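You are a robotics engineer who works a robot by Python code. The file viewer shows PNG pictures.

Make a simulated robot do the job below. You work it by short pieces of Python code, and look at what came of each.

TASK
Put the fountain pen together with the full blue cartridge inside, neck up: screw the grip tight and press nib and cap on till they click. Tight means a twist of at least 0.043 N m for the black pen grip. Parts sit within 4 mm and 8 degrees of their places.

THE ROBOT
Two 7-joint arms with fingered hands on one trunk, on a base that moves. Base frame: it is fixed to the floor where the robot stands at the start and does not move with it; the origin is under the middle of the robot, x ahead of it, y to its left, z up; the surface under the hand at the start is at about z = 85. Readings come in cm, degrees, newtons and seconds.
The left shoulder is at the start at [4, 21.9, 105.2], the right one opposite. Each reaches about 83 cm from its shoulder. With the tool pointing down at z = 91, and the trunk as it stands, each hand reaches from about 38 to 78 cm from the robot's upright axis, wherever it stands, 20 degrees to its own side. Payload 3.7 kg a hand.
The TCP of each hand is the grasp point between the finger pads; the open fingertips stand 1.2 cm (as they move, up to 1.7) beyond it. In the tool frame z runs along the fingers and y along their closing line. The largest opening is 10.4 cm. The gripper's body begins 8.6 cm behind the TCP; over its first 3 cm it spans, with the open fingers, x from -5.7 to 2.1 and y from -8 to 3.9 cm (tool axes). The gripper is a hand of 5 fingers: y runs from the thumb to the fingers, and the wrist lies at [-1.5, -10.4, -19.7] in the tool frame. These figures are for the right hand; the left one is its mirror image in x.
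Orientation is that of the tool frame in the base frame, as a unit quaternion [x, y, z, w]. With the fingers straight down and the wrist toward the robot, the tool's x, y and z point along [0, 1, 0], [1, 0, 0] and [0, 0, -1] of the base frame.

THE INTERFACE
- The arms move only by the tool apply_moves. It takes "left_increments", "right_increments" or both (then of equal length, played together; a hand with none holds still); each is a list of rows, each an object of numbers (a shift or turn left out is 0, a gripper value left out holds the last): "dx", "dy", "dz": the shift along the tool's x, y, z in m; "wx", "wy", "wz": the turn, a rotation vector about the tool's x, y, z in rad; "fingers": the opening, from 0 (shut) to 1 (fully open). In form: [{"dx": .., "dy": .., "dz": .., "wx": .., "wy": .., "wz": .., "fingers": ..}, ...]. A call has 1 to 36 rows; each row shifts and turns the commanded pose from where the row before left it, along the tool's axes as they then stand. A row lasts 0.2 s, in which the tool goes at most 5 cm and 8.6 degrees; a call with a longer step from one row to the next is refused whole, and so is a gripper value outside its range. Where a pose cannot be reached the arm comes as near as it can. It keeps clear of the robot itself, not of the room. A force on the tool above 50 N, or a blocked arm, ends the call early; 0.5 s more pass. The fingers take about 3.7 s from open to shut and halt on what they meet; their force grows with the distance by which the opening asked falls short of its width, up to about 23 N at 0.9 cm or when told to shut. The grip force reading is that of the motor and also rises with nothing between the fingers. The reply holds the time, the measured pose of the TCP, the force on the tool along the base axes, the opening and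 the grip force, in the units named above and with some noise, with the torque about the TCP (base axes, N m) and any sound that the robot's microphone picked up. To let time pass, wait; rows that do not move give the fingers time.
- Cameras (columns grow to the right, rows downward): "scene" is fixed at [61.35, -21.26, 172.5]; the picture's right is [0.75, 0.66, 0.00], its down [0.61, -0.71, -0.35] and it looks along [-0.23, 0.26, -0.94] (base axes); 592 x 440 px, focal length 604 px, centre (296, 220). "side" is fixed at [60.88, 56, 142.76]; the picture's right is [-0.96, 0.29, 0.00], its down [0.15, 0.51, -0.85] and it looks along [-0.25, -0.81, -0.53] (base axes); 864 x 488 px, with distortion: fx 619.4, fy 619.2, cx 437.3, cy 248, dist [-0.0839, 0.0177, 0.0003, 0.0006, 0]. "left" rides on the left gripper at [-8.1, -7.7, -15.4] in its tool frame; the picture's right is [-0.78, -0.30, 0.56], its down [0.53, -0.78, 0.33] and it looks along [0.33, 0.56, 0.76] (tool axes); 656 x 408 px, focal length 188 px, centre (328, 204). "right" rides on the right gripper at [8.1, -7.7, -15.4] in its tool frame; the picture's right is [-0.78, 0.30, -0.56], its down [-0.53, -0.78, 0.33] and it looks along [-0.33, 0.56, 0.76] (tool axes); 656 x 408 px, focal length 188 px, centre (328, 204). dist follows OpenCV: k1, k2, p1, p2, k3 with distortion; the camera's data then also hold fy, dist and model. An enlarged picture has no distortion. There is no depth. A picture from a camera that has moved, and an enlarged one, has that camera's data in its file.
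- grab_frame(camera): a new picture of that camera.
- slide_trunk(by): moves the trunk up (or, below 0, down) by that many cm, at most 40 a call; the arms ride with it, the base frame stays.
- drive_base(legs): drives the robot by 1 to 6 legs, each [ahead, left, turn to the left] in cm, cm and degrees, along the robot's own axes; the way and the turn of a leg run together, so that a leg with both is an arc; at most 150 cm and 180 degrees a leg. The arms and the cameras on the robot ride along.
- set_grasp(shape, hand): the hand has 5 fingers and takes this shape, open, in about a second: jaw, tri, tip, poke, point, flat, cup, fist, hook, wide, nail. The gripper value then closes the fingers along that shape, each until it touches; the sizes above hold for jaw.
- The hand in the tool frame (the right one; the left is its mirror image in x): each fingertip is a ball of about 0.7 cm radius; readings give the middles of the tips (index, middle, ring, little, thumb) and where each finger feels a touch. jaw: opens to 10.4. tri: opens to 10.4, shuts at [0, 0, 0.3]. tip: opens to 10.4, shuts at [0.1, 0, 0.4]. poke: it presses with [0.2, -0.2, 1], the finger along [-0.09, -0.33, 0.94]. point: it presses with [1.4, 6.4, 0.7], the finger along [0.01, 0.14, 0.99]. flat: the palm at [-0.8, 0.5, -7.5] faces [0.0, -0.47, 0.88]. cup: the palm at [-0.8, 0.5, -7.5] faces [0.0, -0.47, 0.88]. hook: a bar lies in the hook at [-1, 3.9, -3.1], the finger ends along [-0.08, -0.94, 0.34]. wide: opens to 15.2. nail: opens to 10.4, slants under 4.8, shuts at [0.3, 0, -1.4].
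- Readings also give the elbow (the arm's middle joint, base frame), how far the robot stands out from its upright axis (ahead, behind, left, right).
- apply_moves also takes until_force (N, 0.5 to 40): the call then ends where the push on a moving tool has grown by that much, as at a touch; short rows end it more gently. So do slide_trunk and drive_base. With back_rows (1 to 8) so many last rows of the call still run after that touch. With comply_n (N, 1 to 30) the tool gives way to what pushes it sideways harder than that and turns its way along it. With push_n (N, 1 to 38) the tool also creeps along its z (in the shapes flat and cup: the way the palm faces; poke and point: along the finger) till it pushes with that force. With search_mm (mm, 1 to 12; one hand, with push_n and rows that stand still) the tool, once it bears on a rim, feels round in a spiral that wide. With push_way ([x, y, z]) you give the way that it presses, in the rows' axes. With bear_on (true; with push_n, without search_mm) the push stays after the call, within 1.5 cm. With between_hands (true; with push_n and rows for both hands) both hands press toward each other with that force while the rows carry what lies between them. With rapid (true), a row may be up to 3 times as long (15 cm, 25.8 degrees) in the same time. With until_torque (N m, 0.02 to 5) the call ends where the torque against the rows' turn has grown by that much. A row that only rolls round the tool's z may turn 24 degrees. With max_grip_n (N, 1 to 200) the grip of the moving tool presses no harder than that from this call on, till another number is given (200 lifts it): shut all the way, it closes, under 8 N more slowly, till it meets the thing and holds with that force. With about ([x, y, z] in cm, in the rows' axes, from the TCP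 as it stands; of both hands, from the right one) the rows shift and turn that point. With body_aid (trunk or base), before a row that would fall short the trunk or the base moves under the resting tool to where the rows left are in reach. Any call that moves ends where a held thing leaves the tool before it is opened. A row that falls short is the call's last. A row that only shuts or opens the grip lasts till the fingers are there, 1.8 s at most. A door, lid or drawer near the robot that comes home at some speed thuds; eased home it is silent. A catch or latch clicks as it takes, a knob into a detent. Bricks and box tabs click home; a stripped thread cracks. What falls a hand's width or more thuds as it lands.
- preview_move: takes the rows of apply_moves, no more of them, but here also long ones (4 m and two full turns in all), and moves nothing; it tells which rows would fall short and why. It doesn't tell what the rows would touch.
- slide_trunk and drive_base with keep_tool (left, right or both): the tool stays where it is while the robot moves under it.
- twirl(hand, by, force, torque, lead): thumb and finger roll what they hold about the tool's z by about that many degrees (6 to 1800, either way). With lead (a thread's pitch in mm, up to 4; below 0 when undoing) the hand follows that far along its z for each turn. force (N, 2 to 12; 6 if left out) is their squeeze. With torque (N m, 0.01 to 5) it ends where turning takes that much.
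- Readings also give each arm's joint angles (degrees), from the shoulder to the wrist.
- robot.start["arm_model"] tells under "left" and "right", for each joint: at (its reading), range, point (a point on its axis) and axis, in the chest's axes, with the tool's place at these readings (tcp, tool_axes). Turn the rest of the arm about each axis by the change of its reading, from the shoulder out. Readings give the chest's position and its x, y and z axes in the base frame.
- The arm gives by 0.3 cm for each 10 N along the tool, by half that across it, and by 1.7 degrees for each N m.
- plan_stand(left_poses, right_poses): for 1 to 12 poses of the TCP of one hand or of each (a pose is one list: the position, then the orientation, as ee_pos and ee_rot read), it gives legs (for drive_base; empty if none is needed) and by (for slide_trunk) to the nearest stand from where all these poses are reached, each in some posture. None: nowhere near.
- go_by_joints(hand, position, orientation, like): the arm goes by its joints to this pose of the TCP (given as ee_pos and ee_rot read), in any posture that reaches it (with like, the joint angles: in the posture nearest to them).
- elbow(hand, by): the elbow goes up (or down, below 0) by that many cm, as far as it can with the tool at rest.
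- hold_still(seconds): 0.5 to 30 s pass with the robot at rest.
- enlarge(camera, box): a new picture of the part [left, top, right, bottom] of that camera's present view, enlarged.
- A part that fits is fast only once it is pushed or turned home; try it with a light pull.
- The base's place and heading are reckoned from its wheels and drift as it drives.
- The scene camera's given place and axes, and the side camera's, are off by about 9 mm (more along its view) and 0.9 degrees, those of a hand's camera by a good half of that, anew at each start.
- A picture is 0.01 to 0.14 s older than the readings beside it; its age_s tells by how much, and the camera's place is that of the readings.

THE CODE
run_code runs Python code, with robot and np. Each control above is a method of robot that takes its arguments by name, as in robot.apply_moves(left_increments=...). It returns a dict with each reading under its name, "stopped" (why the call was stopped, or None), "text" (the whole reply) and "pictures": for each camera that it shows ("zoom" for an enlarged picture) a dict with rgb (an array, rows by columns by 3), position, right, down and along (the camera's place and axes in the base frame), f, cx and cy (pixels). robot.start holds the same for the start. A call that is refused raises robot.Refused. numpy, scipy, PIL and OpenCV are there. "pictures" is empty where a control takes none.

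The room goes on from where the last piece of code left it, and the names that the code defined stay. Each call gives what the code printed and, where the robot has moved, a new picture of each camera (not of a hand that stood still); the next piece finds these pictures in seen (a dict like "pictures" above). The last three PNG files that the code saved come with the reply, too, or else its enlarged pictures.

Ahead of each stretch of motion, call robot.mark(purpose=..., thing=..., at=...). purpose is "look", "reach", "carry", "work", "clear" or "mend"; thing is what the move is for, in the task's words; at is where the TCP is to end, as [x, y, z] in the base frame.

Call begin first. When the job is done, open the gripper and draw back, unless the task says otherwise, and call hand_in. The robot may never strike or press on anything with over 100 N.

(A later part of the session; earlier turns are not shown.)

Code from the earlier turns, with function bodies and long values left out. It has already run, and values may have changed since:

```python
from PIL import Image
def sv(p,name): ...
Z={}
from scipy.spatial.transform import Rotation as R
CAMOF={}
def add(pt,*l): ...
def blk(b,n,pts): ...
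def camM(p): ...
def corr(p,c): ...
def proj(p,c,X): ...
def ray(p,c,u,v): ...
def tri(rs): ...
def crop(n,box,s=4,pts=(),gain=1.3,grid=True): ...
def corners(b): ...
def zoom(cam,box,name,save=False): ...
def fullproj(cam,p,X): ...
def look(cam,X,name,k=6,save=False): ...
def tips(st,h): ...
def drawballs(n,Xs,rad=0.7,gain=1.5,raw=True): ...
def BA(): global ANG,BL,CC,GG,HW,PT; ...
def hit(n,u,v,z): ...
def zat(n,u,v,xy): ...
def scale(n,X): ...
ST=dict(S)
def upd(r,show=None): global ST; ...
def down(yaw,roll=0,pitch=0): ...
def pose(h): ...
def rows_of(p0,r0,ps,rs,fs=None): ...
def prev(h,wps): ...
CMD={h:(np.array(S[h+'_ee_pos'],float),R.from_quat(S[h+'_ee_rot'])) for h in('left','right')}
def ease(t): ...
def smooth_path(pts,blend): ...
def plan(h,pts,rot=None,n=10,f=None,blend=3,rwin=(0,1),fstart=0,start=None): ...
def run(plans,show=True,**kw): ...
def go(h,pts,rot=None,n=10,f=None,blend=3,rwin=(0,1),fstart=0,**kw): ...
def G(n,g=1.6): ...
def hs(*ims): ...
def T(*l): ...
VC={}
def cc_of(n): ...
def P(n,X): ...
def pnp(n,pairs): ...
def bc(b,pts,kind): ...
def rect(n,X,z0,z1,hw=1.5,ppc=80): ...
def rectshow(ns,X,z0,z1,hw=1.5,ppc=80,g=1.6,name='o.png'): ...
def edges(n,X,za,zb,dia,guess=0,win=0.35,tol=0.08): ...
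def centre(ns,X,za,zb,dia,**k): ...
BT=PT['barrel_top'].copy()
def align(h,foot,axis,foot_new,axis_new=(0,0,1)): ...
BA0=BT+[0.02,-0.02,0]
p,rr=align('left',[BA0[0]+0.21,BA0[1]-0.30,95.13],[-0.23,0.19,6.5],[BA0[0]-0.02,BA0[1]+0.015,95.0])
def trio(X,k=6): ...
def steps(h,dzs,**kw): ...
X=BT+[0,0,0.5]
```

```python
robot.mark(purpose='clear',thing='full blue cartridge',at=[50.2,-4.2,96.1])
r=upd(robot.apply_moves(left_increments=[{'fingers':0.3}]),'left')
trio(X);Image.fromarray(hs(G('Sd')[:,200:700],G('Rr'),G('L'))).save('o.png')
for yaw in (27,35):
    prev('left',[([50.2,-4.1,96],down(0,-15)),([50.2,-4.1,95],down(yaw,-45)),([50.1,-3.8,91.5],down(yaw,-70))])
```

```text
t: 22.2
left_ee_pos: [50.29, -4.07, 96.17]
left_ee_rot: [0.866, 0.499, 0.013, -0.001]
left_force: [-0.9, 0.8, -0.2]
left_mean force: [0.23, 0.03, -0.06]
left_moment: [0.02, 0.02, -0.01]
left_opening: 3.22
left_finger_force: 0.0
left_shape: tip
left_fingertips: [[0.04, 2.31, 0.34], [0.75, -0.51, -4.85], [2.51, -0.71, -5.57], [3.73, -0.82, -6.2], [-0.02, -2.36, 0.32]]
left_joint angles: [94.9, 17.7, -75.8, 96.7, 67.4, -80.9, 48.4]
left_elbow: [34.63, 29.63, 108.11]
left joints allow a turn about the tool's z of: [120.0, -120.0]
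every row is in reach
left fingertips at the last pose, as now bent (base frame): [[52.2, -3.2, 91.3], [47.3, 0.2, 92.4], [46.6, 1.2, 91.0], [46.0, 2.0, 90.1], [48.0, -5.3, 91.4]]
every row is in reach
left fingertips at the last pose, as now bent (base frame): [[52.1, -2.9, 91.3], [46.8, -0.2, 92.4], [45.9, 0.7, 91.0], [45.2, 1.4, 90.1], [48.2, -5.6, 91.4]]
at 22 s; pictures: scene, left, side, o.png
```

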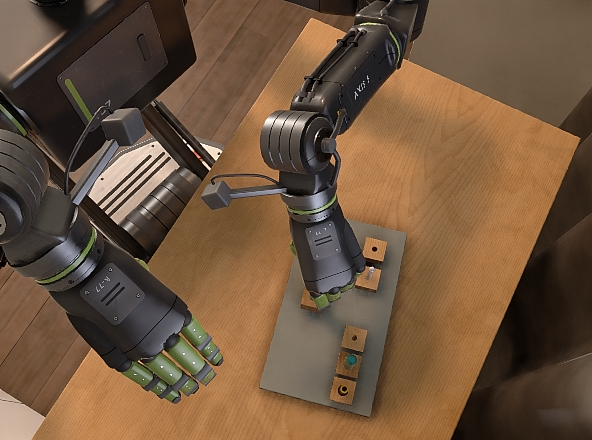

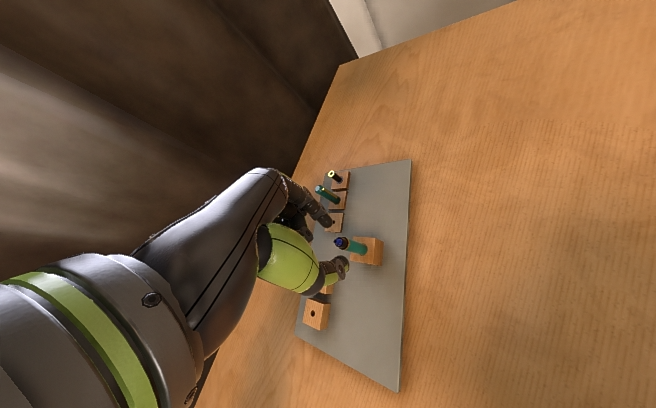

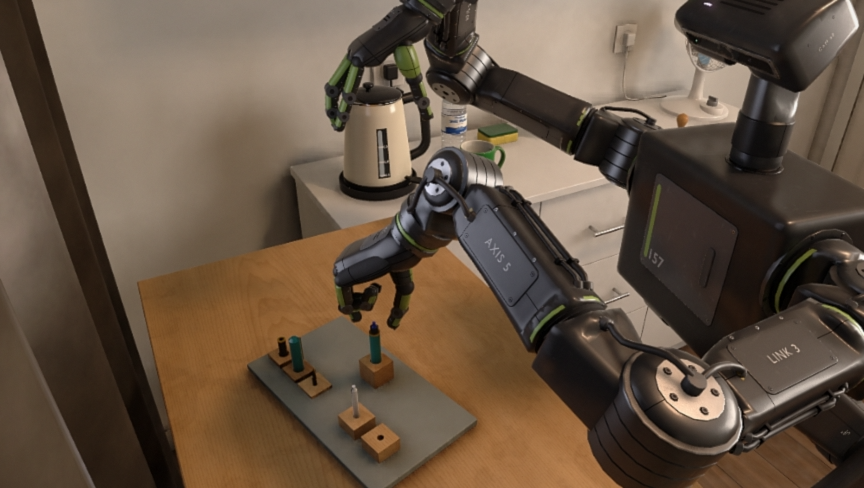

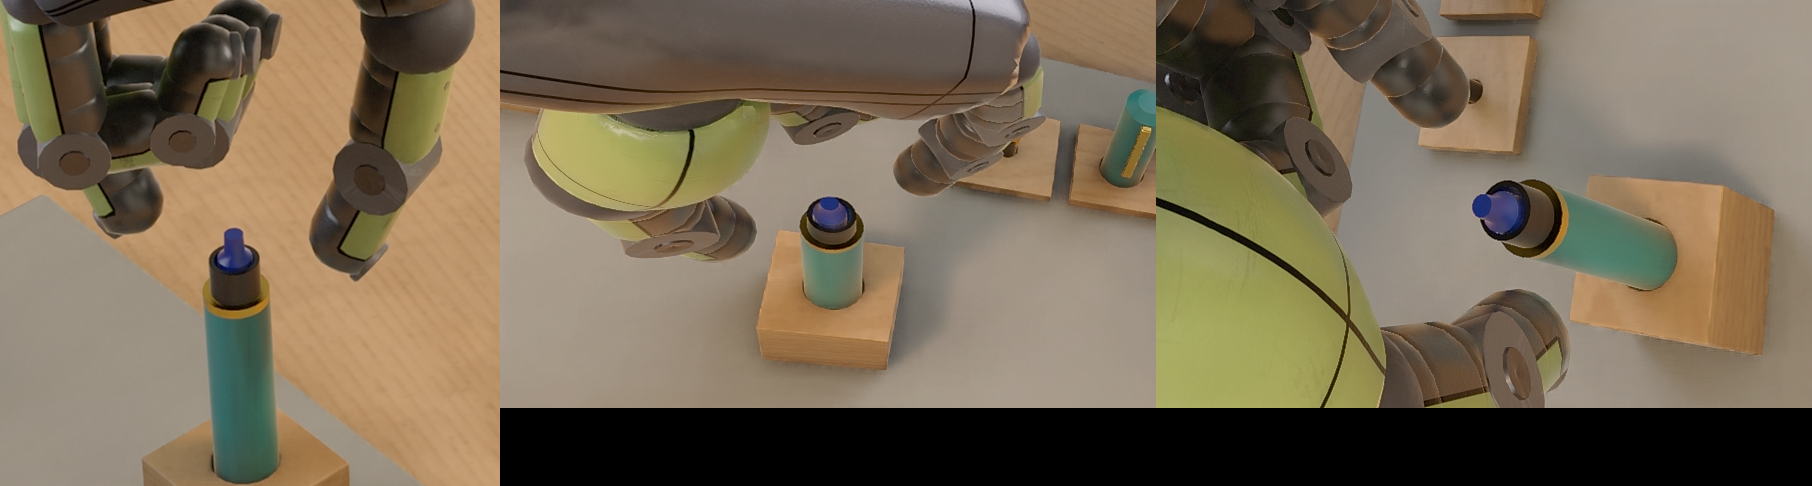

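```python
def intool(h,n,u,v,x):
    p,r=pose(h);C,d=ray(Z[n],cc_of(n),u,v);C=r.inv().apply(C-p);d=r.inv().apply(d);return C+d*(x-C[0])/d[0]
print('little PIP',intool('left','Sd',273,162,4.8),'DIP',intool('left','Sd',382,140,4.6))
print('middle DIP',intool('left','L',1320-1156,158,0.2),intool('left','Rr',327,130,0.2))
print('cart top',T(('Sd',433,234),('Rr',329,204)), 'barrel top',T(('Sd',434,258),('Rr',331,215)))
# crude hand model (left, tool frame): spheres
HS=[]
for x,zl,yp in((0.95,-3.1,3.9),(2.6,-3.8,3.7),(4.1,-4.6,3.2)):
    for y in np.linspace(0.3,yp,5): HS.append((x,y,zl,0.9))
    for z in np.linspace(zl,-9,6): HS.append((x+0.2,yp,z,1.1))
for x in (-1,1,3,4.7):
    for y,z in((2.8,-9.5),(0,-10),(-3,-11),(-6.8,-11),(-2,-14),(-6,-16)): HS.append((x,y,z,1.2))
for t in np.linspace(0,1,6): HS.append((0,-2.35-3*t,0.3-9*t,0.8+1.0*t)); HS.append((-0.5*t,2.3+min(t*5,2.2),0.3-9*t,0.9))
HS=np.array(HS)
OBJ={'white':(PT['white_top'],0.35),'wblk':(BL['white'],2.2),'bblk':(BL['blue'],2.2),'barblk':(BL['barrel'],2.2),'barrel':(BA0+[0,0,0.7],0.7),'cap':(PT['cap_top'],0.9),'nib':(PT['nib_top'],0.4),'mat':(np.array([50,0,86.5]),30)}
def clear(p,r,mirror=False,objs=OBJ):
    W=p+r.apply(HS[:,:3]*([-1,1,1] if mirror else 1));o={}
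    for k,(t,rad) in objs.items():
        dh=np.linalg.norm(W[:,:2]-t[:2],axis=1)-rad;dv=W[:,2]-t[2]
        o[k]=np.min(np.where((dh>0)&(dv>0),np.hypot(dh,dv),np.maximum(dh,dv))-HS[:,3])
    return o
RH=down(30,-68)
pH=np.array([BA0[0],BA0[1],91.4])-RH.apply([-0.05,-0.02,0.35])
n=22;p0,r0=CMD['left'];ps=[];rs=[]
w=lambda t,a,b: ease(np.clip((t-a)/(b-a),0,1))
err=(r0*down(-30).inv()).as_rotvec()
for t in np.arange(1,n+1)/n:
    rs.append(R.from_rotvec(err*(1-w(t,0,0.4)))*down(-30+60*w(t,0,0.8),-68*w(t,0.1,1)))
    ps.append(p0+(pH-p0)*w(t,0.35,1))
cl=[clear(p,r) for p,r in zip(ps,rs)]
print({k:round(min(c[k] for c in cl),2) for k in OBJ})
rowsH=rows_of(p0,r0,ps,rs);print(max(np.degrees(np.linalg.norm([q['wx'],q['wy'],q['wz']])) for q in rowsH))
print(robot.preview_move(left_increments=rowsH)['text'])
```

```text
little PIP [ 4.8    1.242 -4.378] DIP [ 4.6   -0.866 -5.151]
middle DIP [ 0.2    0.049 -3.252] [ 0.2    0.07  -3.034]
cart top (array([50.151, -4.117, 95.523]), [0.003, 0.003]) barrel top (array([50.15 , -4.158, 94.866]), [0.005, 0.005])
{'white': np.float64(1.59), 'wblk': np.float64(1.23), 'bblk': np.float64(1.65), 'barblk': np.float64(1.1), 'barrel': np.float64(0.64), 'cap': np.float64(7.12), 'nib': np.float64(5.0), 'mat': np.float64(1.62)}
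7.29641488190187
every row is in reach
left fingertips at the last pose, as now bent (base frame): [[52.3, -2.9, 91.3], [47.2, 0.2, 92.6], [46.4, 1.2, 91.2], [45.8, 2.0, 90.4], [48.2, -5.2, 91.4]]
at 22 s; pictures: scene, side
```

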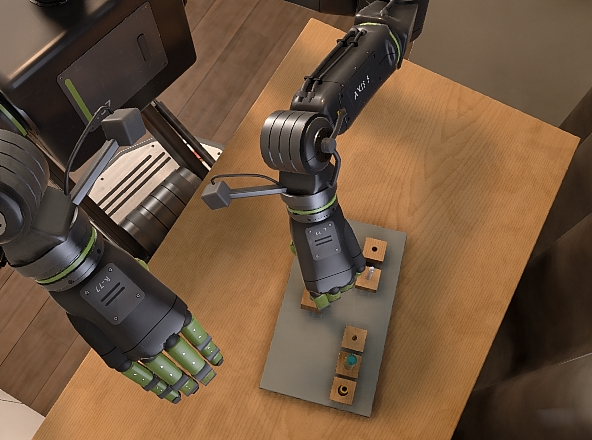

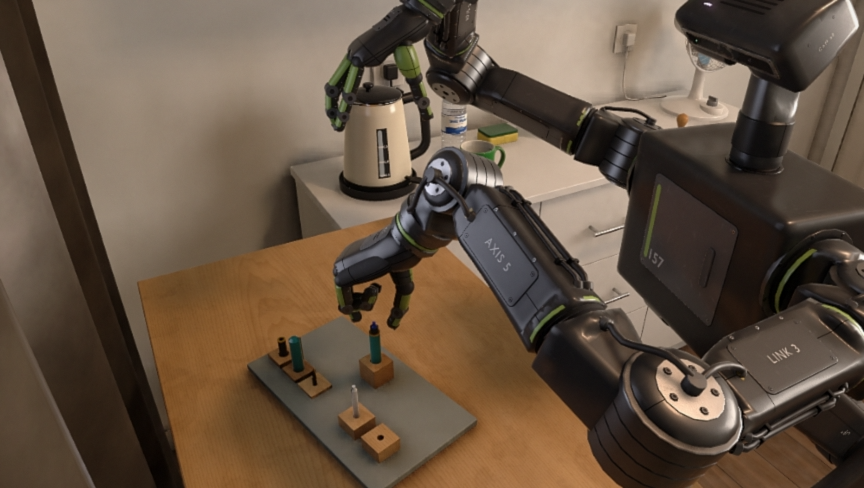

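```python
robot.mark(purpose='reach',thing='pen barrel',at=[float(v) for v in pH])
r=run({'left':(rowsH,(pH,RH))})
X=np.array([BA0[0],BA0[1],92])
trio(X);look('scene',X,'Sc',6);TL=tips(ST,'left');print(TL[[0,4]],TL[[0,4]].mean(0),BA0)
Image.fromarray(np.vstack([hs(drawballs('Sd',TL[[0,4]],raw=False)[:,100:756],drawballs('Rr',TL[[0,4]],raw=False)),hs(drawballs('L',TL[[0,4]],raw=False),np.pad(drawballs('Sc',TL[[0,4]],raw=False),((0,0),(0,64),(0,0))))])).save('o.png')
```

```text
t: 27.1
left_ee_pos: [49.97, -3.67, 91.35]
left_ee_rot: [0.414, 0.717, -0.28, 0.486]
left_force: [-0.4, -0.3, 0.3]
left_moment: [0.0, -0.01, 0.01]
left_opening: 3.17
left_finger_force: 0.0
left_shape: tip
left_fingertips: [[0.04, 2.31, 0.34], [0.88, -0.39, -4.72], [2.51, -0.71, -5.57], [3.73, -0.82, -6.2], [-0.02, -2.36, 0.32]]
left_joint angles: [61.8, 30.3, -76.6, 124.8, 1.1, -73.6, 147.8]
left_elbow: [29.17, 36.17, 91.91]
left joints allow a turn about the tool's z of: [230.0, -90.0]
left meas-cmd [-0.074  0.124 -0.135] [-0.175 -0.16   0.03 ]
[[52.121 -2.774 91.189]
 [48.079 -5.115 91.248]] [50.1   -3.945 91.218] [50.198 -4.102 94.91 ]
at 27 s; pictures: scene, left, side, o.png
```

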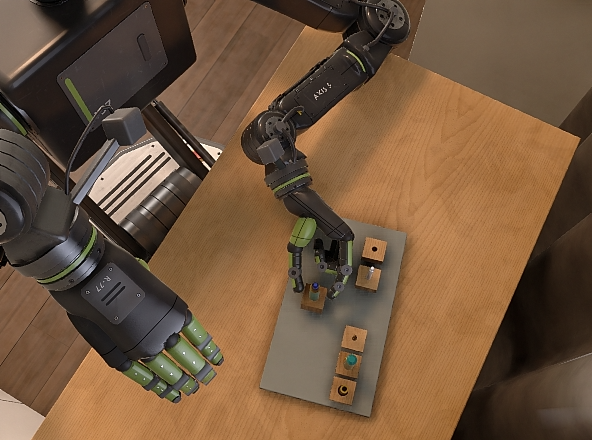

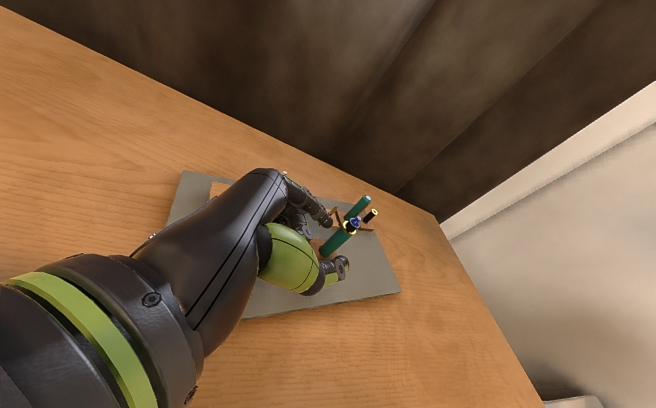

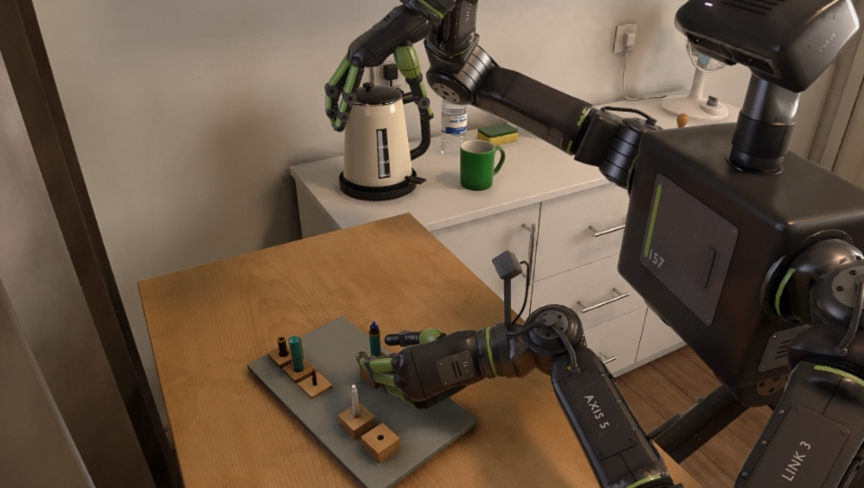

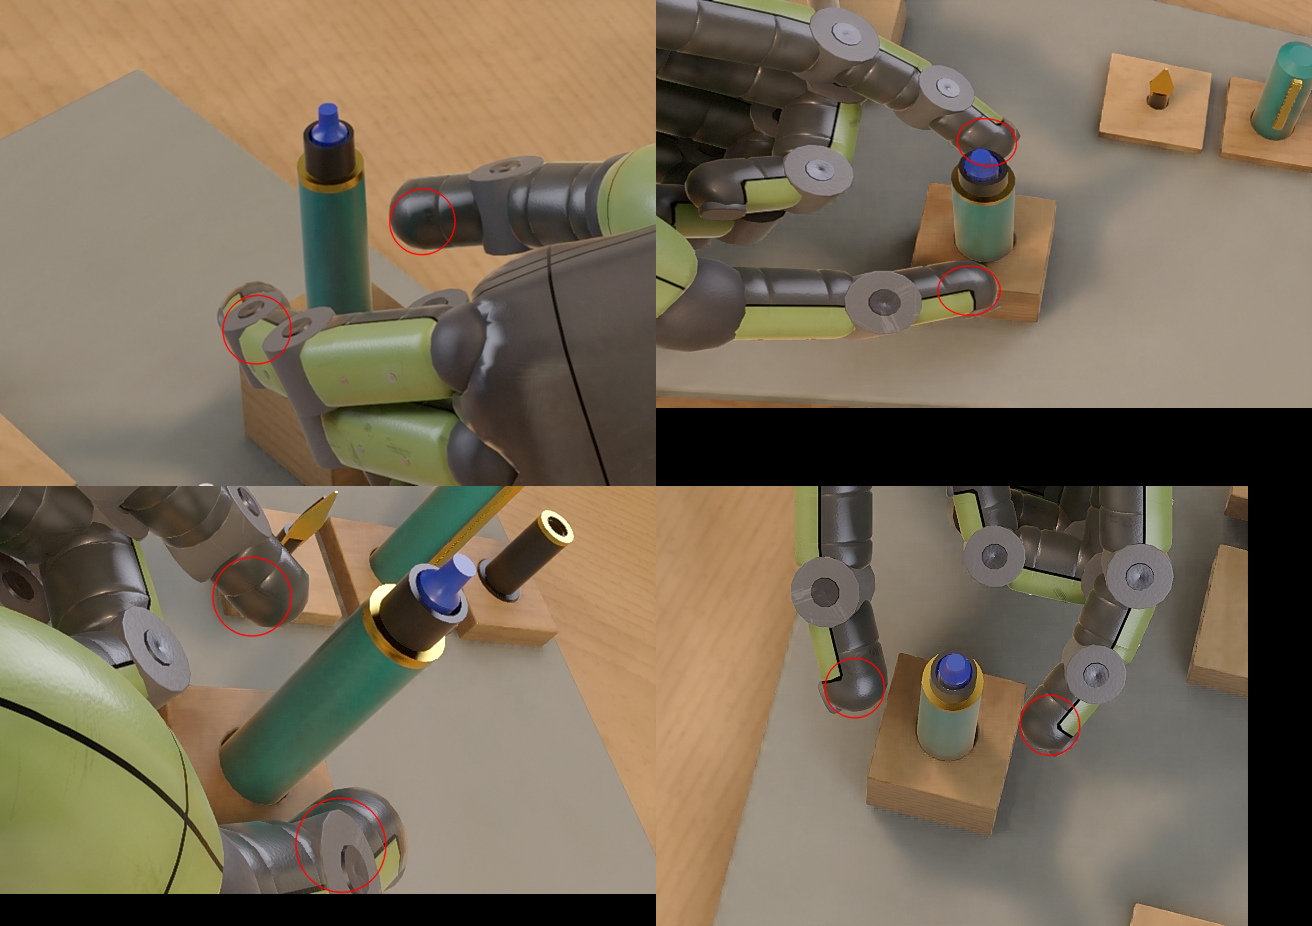

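```python
a=T(('Sd',522,214),('Rr',312,288),('Sc',198,197));b=T(('Sd',355,318),('Rr',331,139),('Sc',394,236));print(a,b,(a[0]+b[0])/2)
for z in (90.5,91.3,92.5): centre(['Sd','Rr'],BA0,z,z+0.4,1.39)
print(BL['barrel'])
p=robot.grab_frame(camera='scene')['pictures']['scene'];Z['cf']=p;CAMOF['cf']='scene'
print('table corners',hit('cf',310,18,85.5),hit('cf',580,138,85.5),hit('cf',30,440,85.5))
look('scene',ST['left_elbow'],'e1',4,True)
```

```text
(array([48.06 , -5.084, 91.475]), [0.018, 0.003, 0.016]) (array([52.117, -2.781, 91.475]), [0.019, 0.024, 0.008]) [50.088 -3.933 91.475]
z 90.70 off [-0.022  0.084] | per view [ 0.035 -0.08 ] dia [1.33 1.42] res [ 0. -0.]
z 91.50 off [-0.023  0.077] | per view [ 0.035 -0.075] dia [1.35 1.41] res [ 0. -0.]
z 92.70 off [-0.032  0.051] | per view [ 0.04 -0.06] dia [1.36 1.42] res [-0. -0.]
[50.154 -4.079 89.377]
table corners [15.905 35.262 85.5  ] [65.485 45.997 85.5  ] [ 33.262 -44.186  85.5  ]
at 27 s; pictures: e1.png
```

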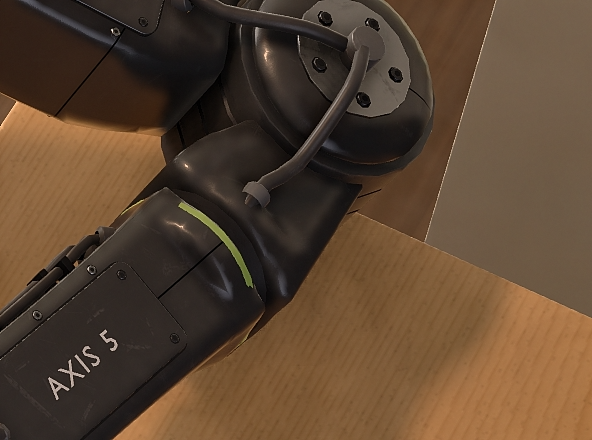

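```python
r=upd(robot.elbow(hand='left',by=6),'left')
trio(X);look('scene',X,'Sc',6);TL=tips(ST,'left');print(TL[[0,4]],TL[[0,4]].mean(0),BA0)
B=np.array([a[0],b[0]])
Image.fromarray(hs(drawballs('Sd',B,raw=False)[:,100:756],drawballs('Sc',B,raw=False))).save('o.png')
```

```text
t: 28.0
left_ee_pos: [49.99, -3.68, 91.36]
left_ee_rot: [0.413, 0.717, -0.281, 0.487]
left_force: [0.3, 0.3, -0.5]
left_moment: [-0.02, 0.01, -0.02]
left_opening: 3.17
left_finger_force: 0.0
left_shape: tip
left_fingertips: [[0.04, 2.31, 0.34], [0.88, -0.39, -4.72], [2.51, -0.71, -5.57], [3.73, -0.82, -6.2], [-0.02, -2.36, 0.32]]
left_joint angles: [76.7, 31.5, -92.3, 124.8, 3.0, -73.2, 162.4]
left_elbow: [31.29, 36.76, 98.43]
[[52.14  -2.783 91.196]
 [48.101 -5.127 91.262]] [50.12  -3.955 91.229] [50.198 -4.102 94.91 ]
at 28 s; pictures: scene, side, o.png
```

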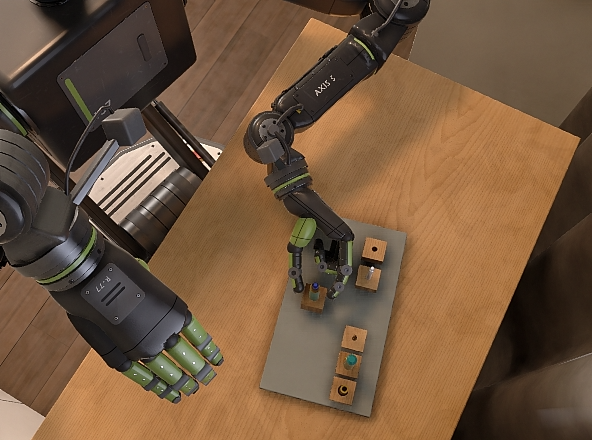

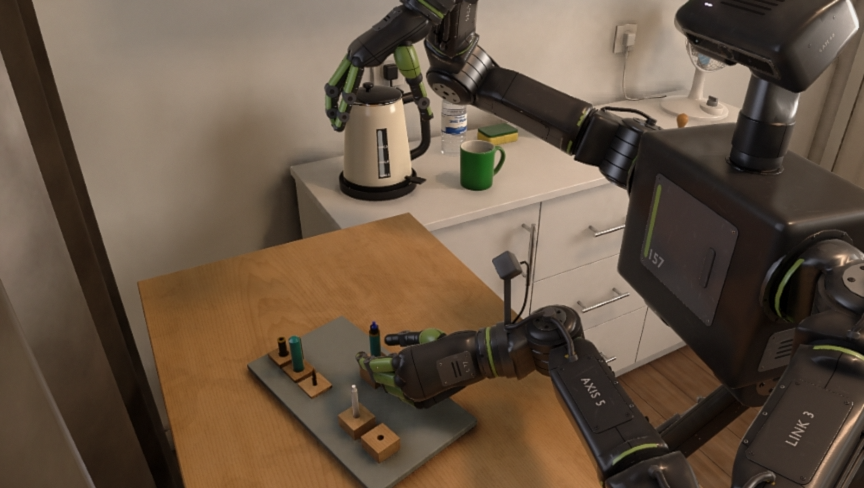

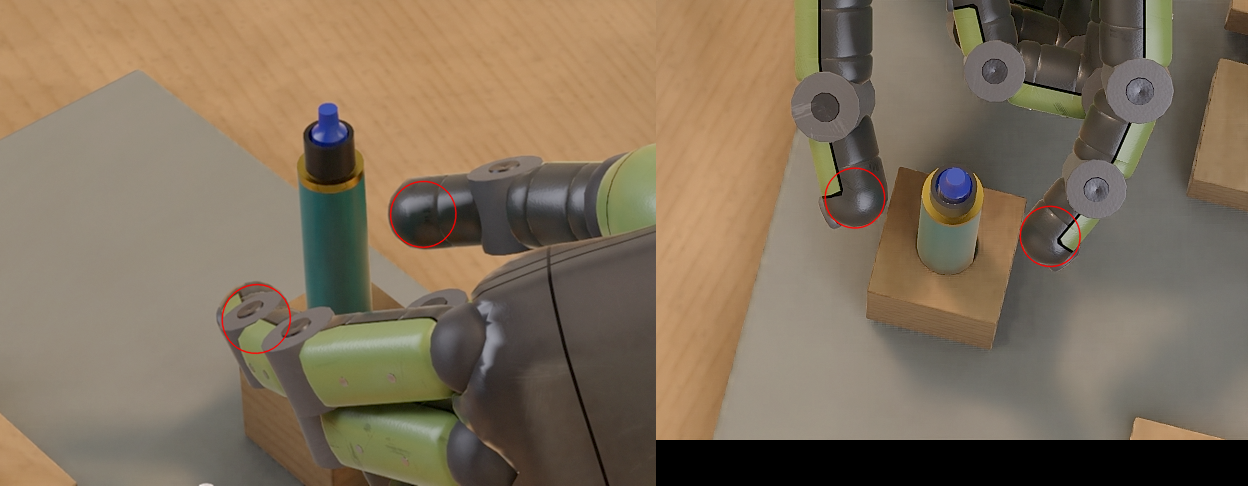

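```python
r=go('left',CMD['left'][0]+[0.08,-0.13,0],n=3,f=0.19,show=False)
r=upd(robot.apply_moves(left_increments=[{'fingers':0.0}],max_grip_n=14),'left')
GR=(PT['grip_top']+BL['grip'])/2
RR=down(27)
tgt=np.array([GR[0],GR[1],91.6])-RR.apply([0.05,0,0])
robot.mark(purpose='reach',thing='black pen grip',at=[float(tgt[0]),float(tgt[1]),89.2])
r=upd(robot.set_grasp(shape='tip',hand='right'))
pl=plan('right',[tgt+[0,0,8],tgt],RR,n=17,f=0.25,blend=5,rwin=(0,0.8))
print(robot.preview_move(right_increments=pl[0])['text'])
r=run({'right':pl})
X=PT['grip_top']+[0,0,0.5]
def quad(X,k=6):
    trio(X,k);look('scene',X,'Sc',6)
def quadshow(B=(),name='o.png'):
    Image.fromarray(np.vstack([hs(drawballs('Sd',B,raw=False)[:,100:756],drawballs('Rr',B,raw=False)),hs(drawballs('L',B,raw=False),np.pad(drawballs('Sc',B,raw=False),((0,0),(0,64),(0,0))))])).save(name)
quad(X);TR=tips(ST,'right');print(TR[[0,4]],TR[[0,4]].mean(0),GR);quadshow(TR[[0,4]])
```

```text
left meas-cmd [ 0.066  0.184 -0.035] [-0.175 -0.16   0.03 ]
t: 31.2
left_ee_pos: [50.17, -3.75, 91.44]
left_ee_rot: [0.414, 0.717, -0.281, 0.486]
left_force: [-2.1, 2.6, -0.4]
left_mean force: [-0.44, 0.42, 0.12]
left_moment: [-0.01, 0.0, 0.03]
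left_opening: 1.23
left_finger_force: 14.1
left_shape: tip
left_fingertips: [[-0.05, 0.99, 0.24], [0.78, -0.26, -5.6], [2.5, -0.65, -6.46], [3.57, -0.58, -6.91], [-0.03, -1.13, 0.26]]
left_touch: [[-0.18, 0.66, 0.39], -, -, -, [-0.17, -0.71, 0.45]]
left_joint angles: [72.4, 31.3, -87.8, 124.5, 2.5, -73.4, 158.1]
left_elbow: [30.75, 36.79, 96.65]
left joints allow a turn about the tool's z of: [230.0, -90.0]
every row is in reach
right fingertips at the last pose, as now bent (base frame): [[66.4, -8.6, 91.6], [61.3, -12.2, 96.4], [61.7, -13.8, 97.1], [62.1, -14.9, 97.4], [56.0, -13.9, 91.6]]
t: 36.7
right_ee_pos: [61.3, -11.1, 91.75]
right_ee_rot: [0.523, 0.852, 0.001, 0.001]
right_force: [0.1, -1.2, 0.0]
right_moment: [0.01, 0.01, 0.01]
right_opening: 2.67
right_finger_force: 0.1
right_shape: tip
right_fingertips: [[-0.03, 1.94, 0.38], [-0.9, -0.36, -4.74], [-2.45, -0.74, -5.49], [-3.5, -0.83, -6.18], [-0.01, -2.05, 0.34]]
right_joint angles: [88.3, 32.0, -74.8, 80.6, -107.1, 69.1, -158.3]
right_elbow: [31.94, -36.79, 104.86]
right joints allow a turn about the tool's z of: [120.0, -10.0]
right meas-cmd [-0.204  0.122  0.15 ] [ 0.038 -0.158 -0.087]
[[ 63.045 -10.248  91.375]
 [ 59.477 -12.037  91.404]] [ 61.261 -11.142  91.39 ] [ 61.482 -11.177  88.441]
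at 37 s; pictures: scene, right, left, side, o.png
```

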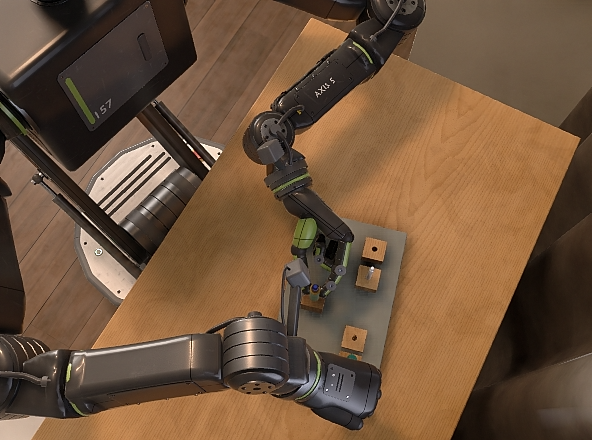

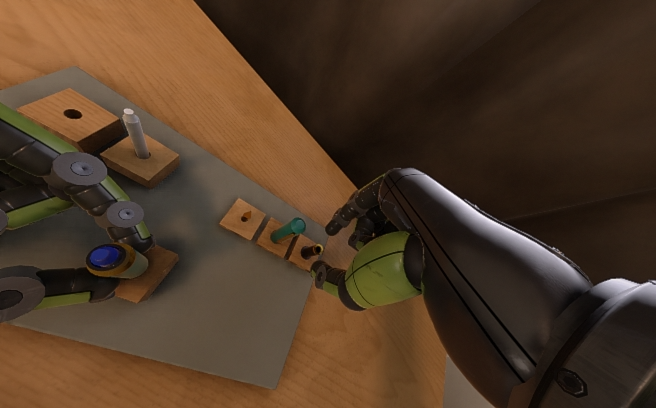

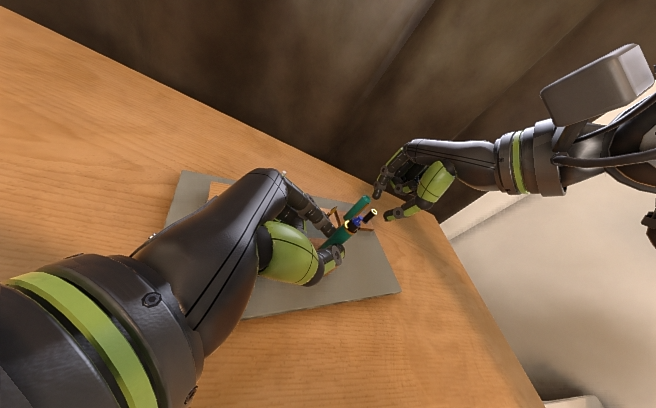

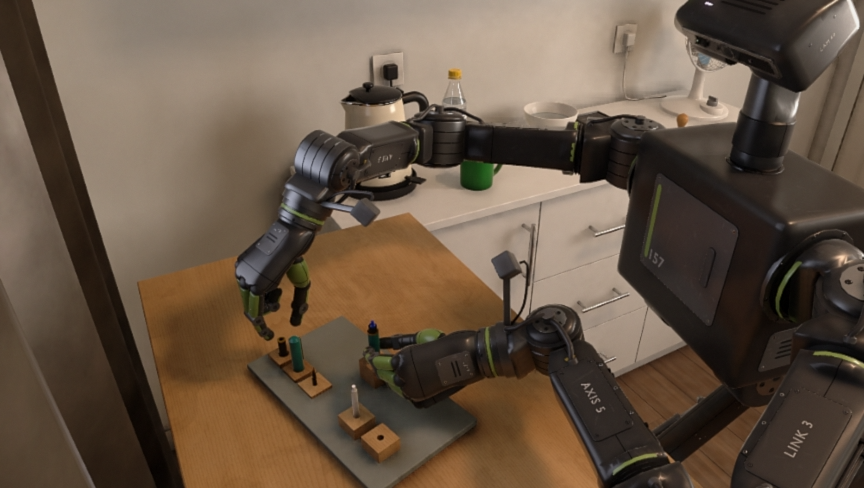

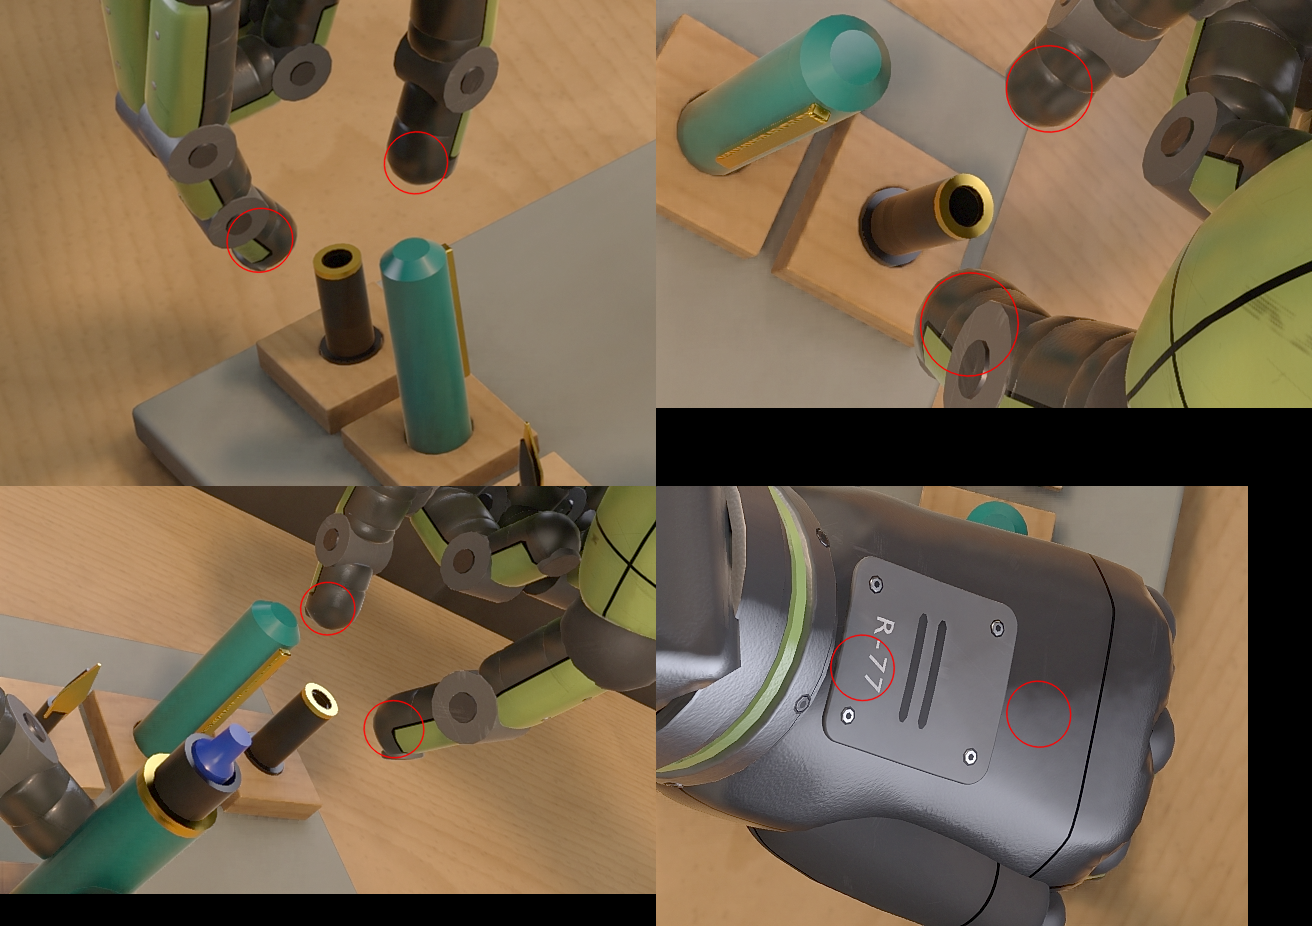

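```python
pnp('Rr',[(PT['grip_top'],310,206),(PT['cap_top'],199,57)]);pnp('L',[(PT['grip_top'],319,213),(PT['cap_top'],279,134),(PT['nib_top'],100,177)])
g=T(('Sd',438,258),('Rr',310,206),('L',319,213));a=T(('Sd',364,238),('Rr',393,85),('L',332,118));b=T(('Sd',519,153),('Rr',313,323),('L',402,241))
m=(a[0]+b[0])/2;print(g,a,b,m,'tool off',RR.inv().apply(g[0]-m))
VC.pop('Rr')
look('left',BA0-[0,0,1],'L',5);look('side',BA0,'Sd',6);look('scene',BA0,'Sc',6);look('right',BA0-[0,0,1],'Rr',4)
rectshow(['Sd','L','Sc','Rr'],BA0,89,97,hw=1.25,ppc=100);quadshow(name='o2.png')
```

```text
Rr pnp [-0.028 -0.051 -0.184  0.069 -0.087  0.061] [ 1.   0.7 -0.8 -0.6]
L pnp [-0.055 -0.009 -0.203  0.015  0.044  0.06 ] [-0.5  0.7  2.3 -3.9 -1.4  1.4]
(array([ 61.47 , -11.17 ,  89.759]), [0.006, 0.005, 0.009]) (array([ 62.952, -10.16 ,  91.554]), [0.066, 0.016, 0.052]) (array([ 59.346, -12.02 ,  91.646]), [0.03, 0.046, 0.039]) [ 61.149 -11.09   91.6  ] tool off [-0.217  0.25   1.841]
at 37 s; pictures: o.png, o2.png
```

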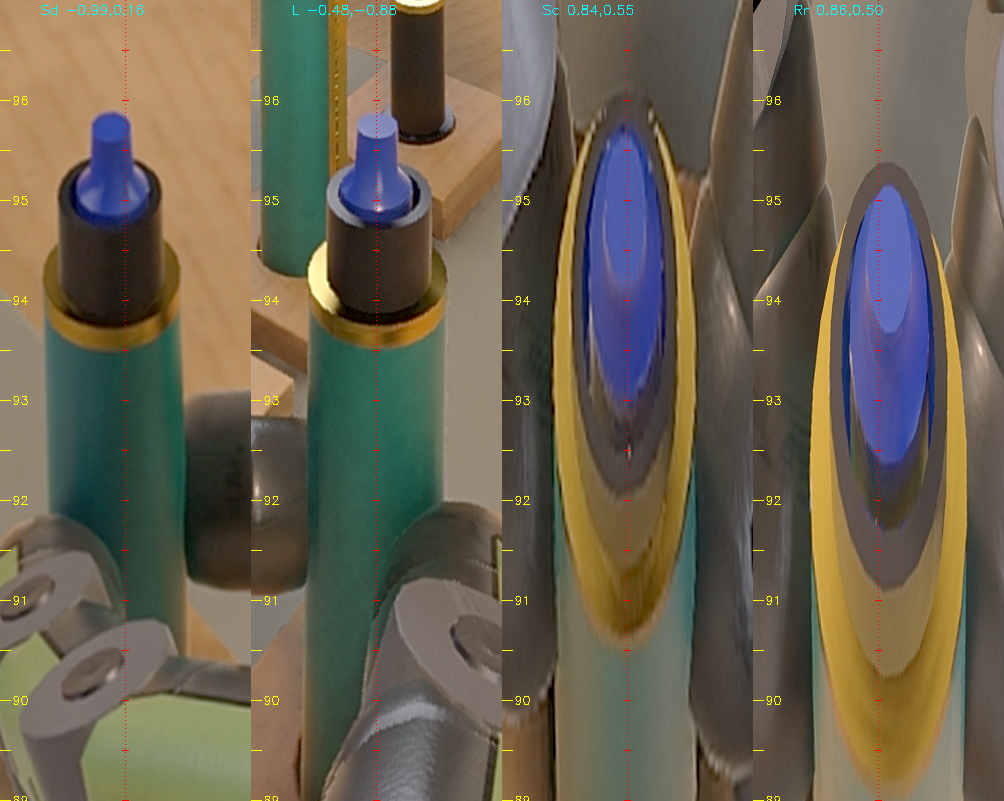

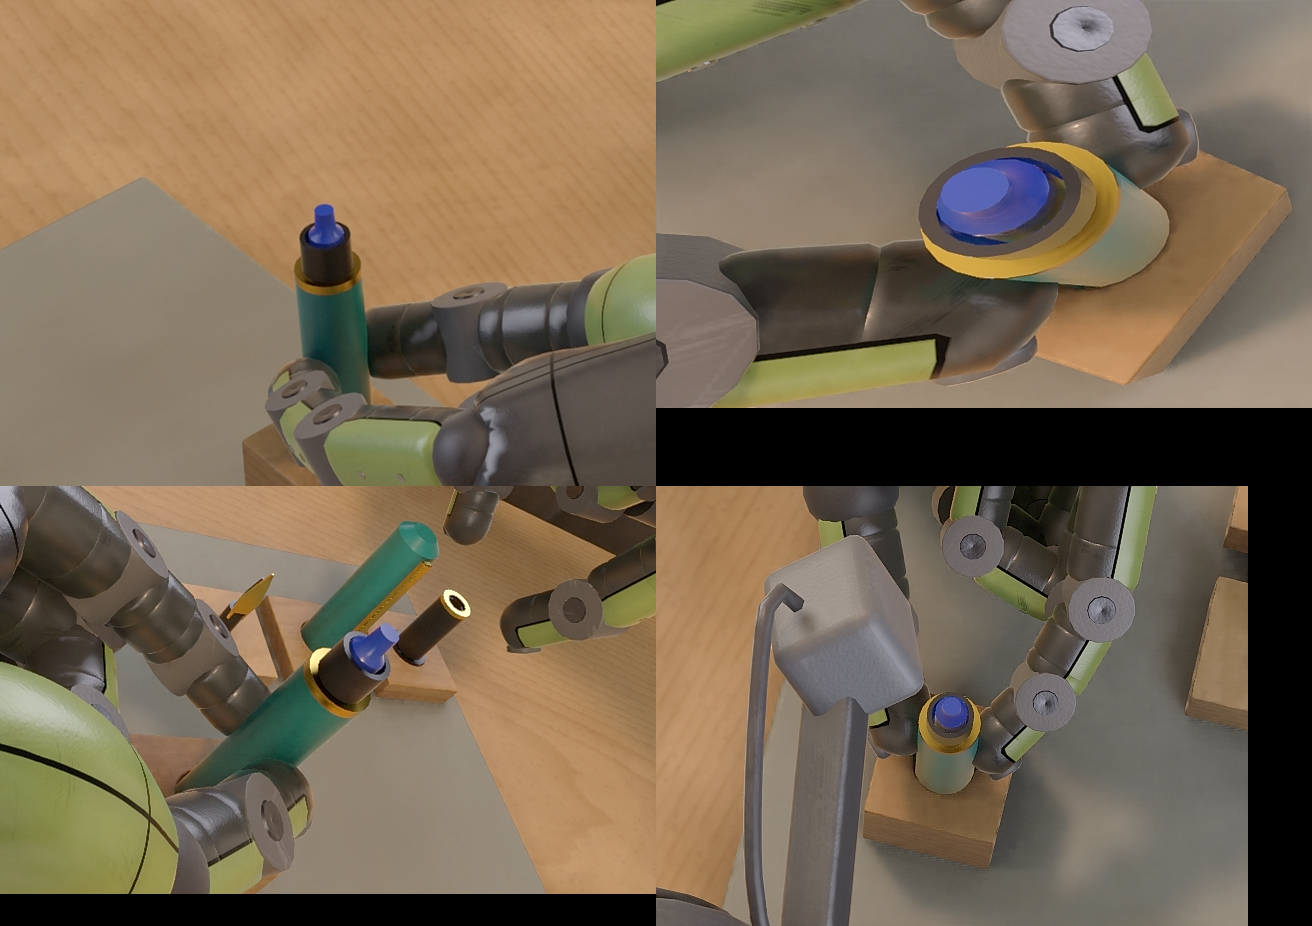

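```python
pnp('L',[(PT['grip_top'],456,118),(PT['cap_top'],424,52),(PT['nib_top'],274,87)]);LC=VC['L'].copy()
print('barrel top',T(('Sd',425,236),('Sc',294,229),('L',367,168)),'cart',T(('Sd',424,209),('Sc',295,222),('L',389,146)))
p0=CMD['right'][0];dl=RR.apply([-0.2,0.22,0])
r=go('right',[p0+dl+[0,0,-1.0],p0+dl+[0,0,-2.87]],n=6,f=0.18,blend=0.8,show=False)
r=upd(robot.apply_moves(right_increments=[{'fingers':0.0}],max_grip_n=7),'right')
X=PT['grip_top']-[0,0,1]
quad(X);quadshow()
```

```text
L pnp [-0.071 -0.01  -0.11  -0.014  0.056  0.111] [-0.2  0.4  1.  -3.3 -1.   1.8]
barrel top (array([50.33 , -4.244, 94.941]), [0.01, 0.074, 0.08]) cart (array([50.331, -4.246, 95.62 ]), [0.032, 0.081, 0.098])
right meas-cmd [-0.221 -0.04   0.14 ] [ 0.038 -0.158 -0.087]
t: 39.5
right_ee_pos: [61.57, -11.32, 88.87]
right_ee_rot: [0.523, 0.852, 0.001, 0.001]
right_force: [-0.4, 0.5, 0.0]
right_mean force: [0.65, 0.25, 0.15]
right_moment: [0.01, 0.02, 0.0]
right_opening: 0.65
right_finger_force: 6.9
right_shape: tip
right_fingertips: [[0.05, 0.96, 0.37], [-0.89, -0.29, -5.23], [-2.54, -0.71, -6.01], [-3.65, -0.71, -6.62], [0.08, -1.13, 0.31]]
right_touch: [[0.02, 0.49, 0.4], -, -, -, [-0.06, -0.44, 0.34]]
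right_joint angles: [85.5, 32.5, -75.8, 80.8, -108.9, 66.2, -158.1]
right_elbow: [31.93, -37.31, 103.38]
right joints allow a turn about the tool's z of: [120.0, -10.0]
at 40 s; pictures: scene, right, side, o.png
```

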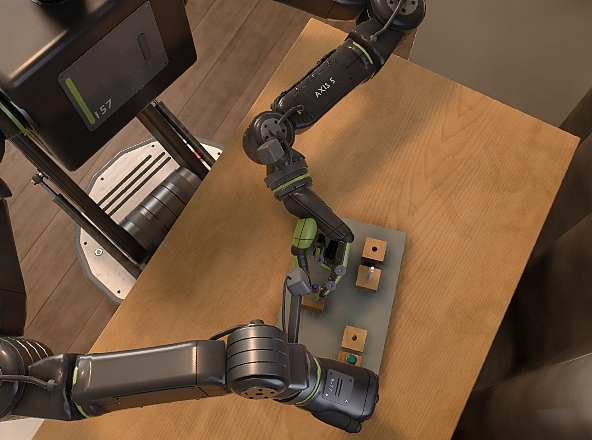

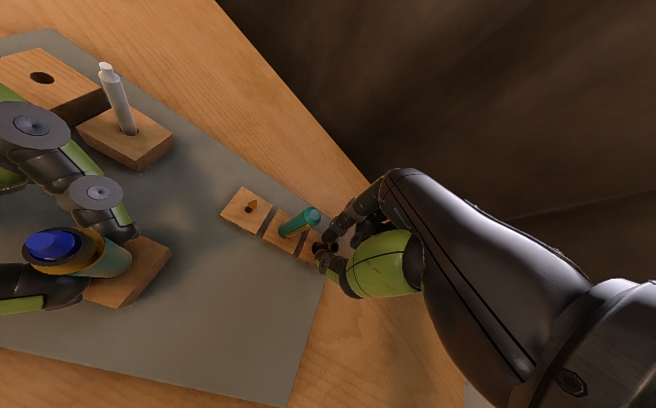

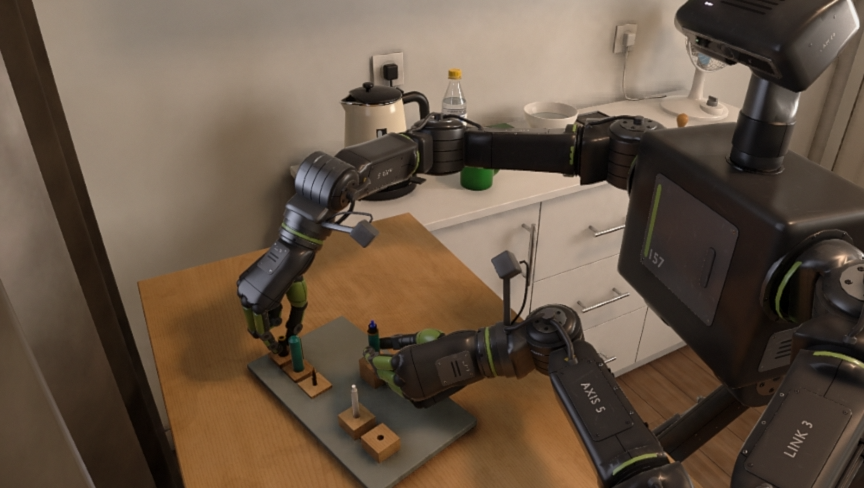

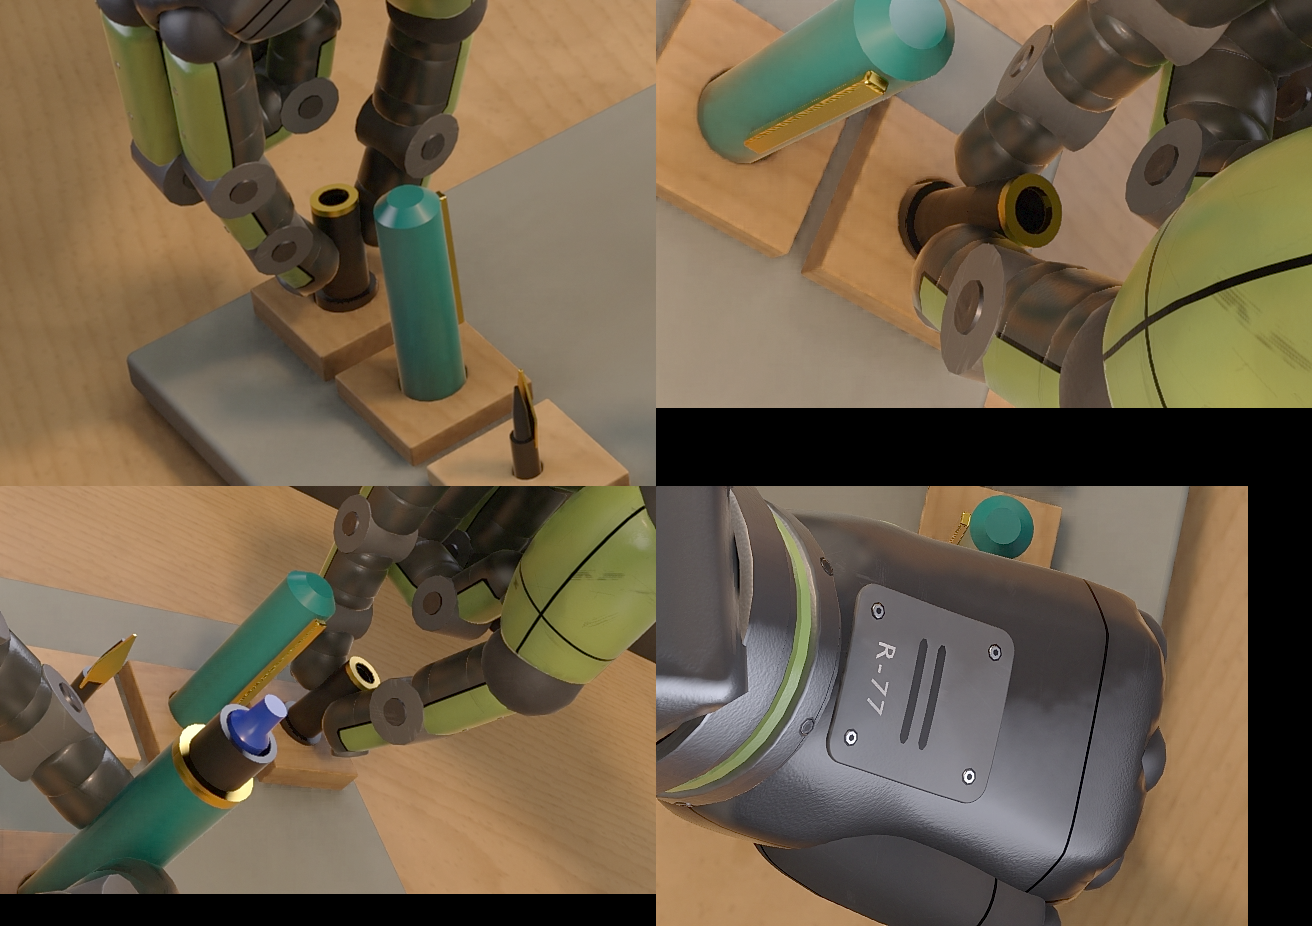

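```python
B1=np.array([50.33,-4.245,94.94])
p0=CMD['right'][0].copy();d=B1-np.array([61.47,-11.17,0])
tgt=np.array([p0[0]+d[0],p0[1]+d[1],98.6])
robot.mark(purpose='carry',thing='black pen grip',at=[float(tgt[0]),float(tgt[1]),96.8])
pl=plan('right',[[p0[0],p0[1],99.8],tgt+[1.5,-1,1.0],tgt],n=16,blend=[6,1.5])
pv=robot.preview_move(right_increments=pl[0])['text'];print(pv,Z['L']['position'])
if pv.startswith('every'):
    r=run({'right':pl})
    X=B1+[0,0,1.8];quad(X);quadshow();rectshow(['Sd','L','Rr'],B1,92,100.5,hw=1.4,ppc=100,name='o2.png')
```

```text
every row is in reach
right fingertips at the last pose, as now bent (base frame): [[51.3, -3.9, 98.4], [50.5, -5.4, 104.0], [50.9, -7.0, 104.8], [51.4, -7.9, 105.4], [49.4, -4.9, 98.5]] [ 37.93   2.37 104.8 ]
t: 43.0
right_ee_pos: [50.57, -4.37, 98.78]
right_ee_rot: [0.523, 0.852, 0.001, 0.001]
right_force: [-0.4, 0.4, -0.5]
right_moment: [0.02, -0.01, -0.02]
right_opening: 0.64
right_finger_force: 6.9
right_shape: tip
right_fingertips: [[0.05, 0.96, 0.37], [-0.89, -0.12, -5.78], [-2.5, -0.37, -6.62], [-3.73, -0.53, -7.07], [0.08, -1.13, 0.31]]
right_touch: [[-0.07, 0.51, 0.35], -, -, -, [0.02, -0.49, 0.32]]
right_joint angles: [96.8, 30.7, -73.2, 101.9, -106.0, 82.0, -135.9]
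right_elbow: [31.74, -36.54, 109.17]
right joints allow a turn about the tool's z of: [140.0, -20.0]
right meas-cmd [-0.081  0.005  0.18 ] [ 0.038 -0.158 -0.087]
at 43 s; pictures: scene, right, side, o.png, o2.png
```

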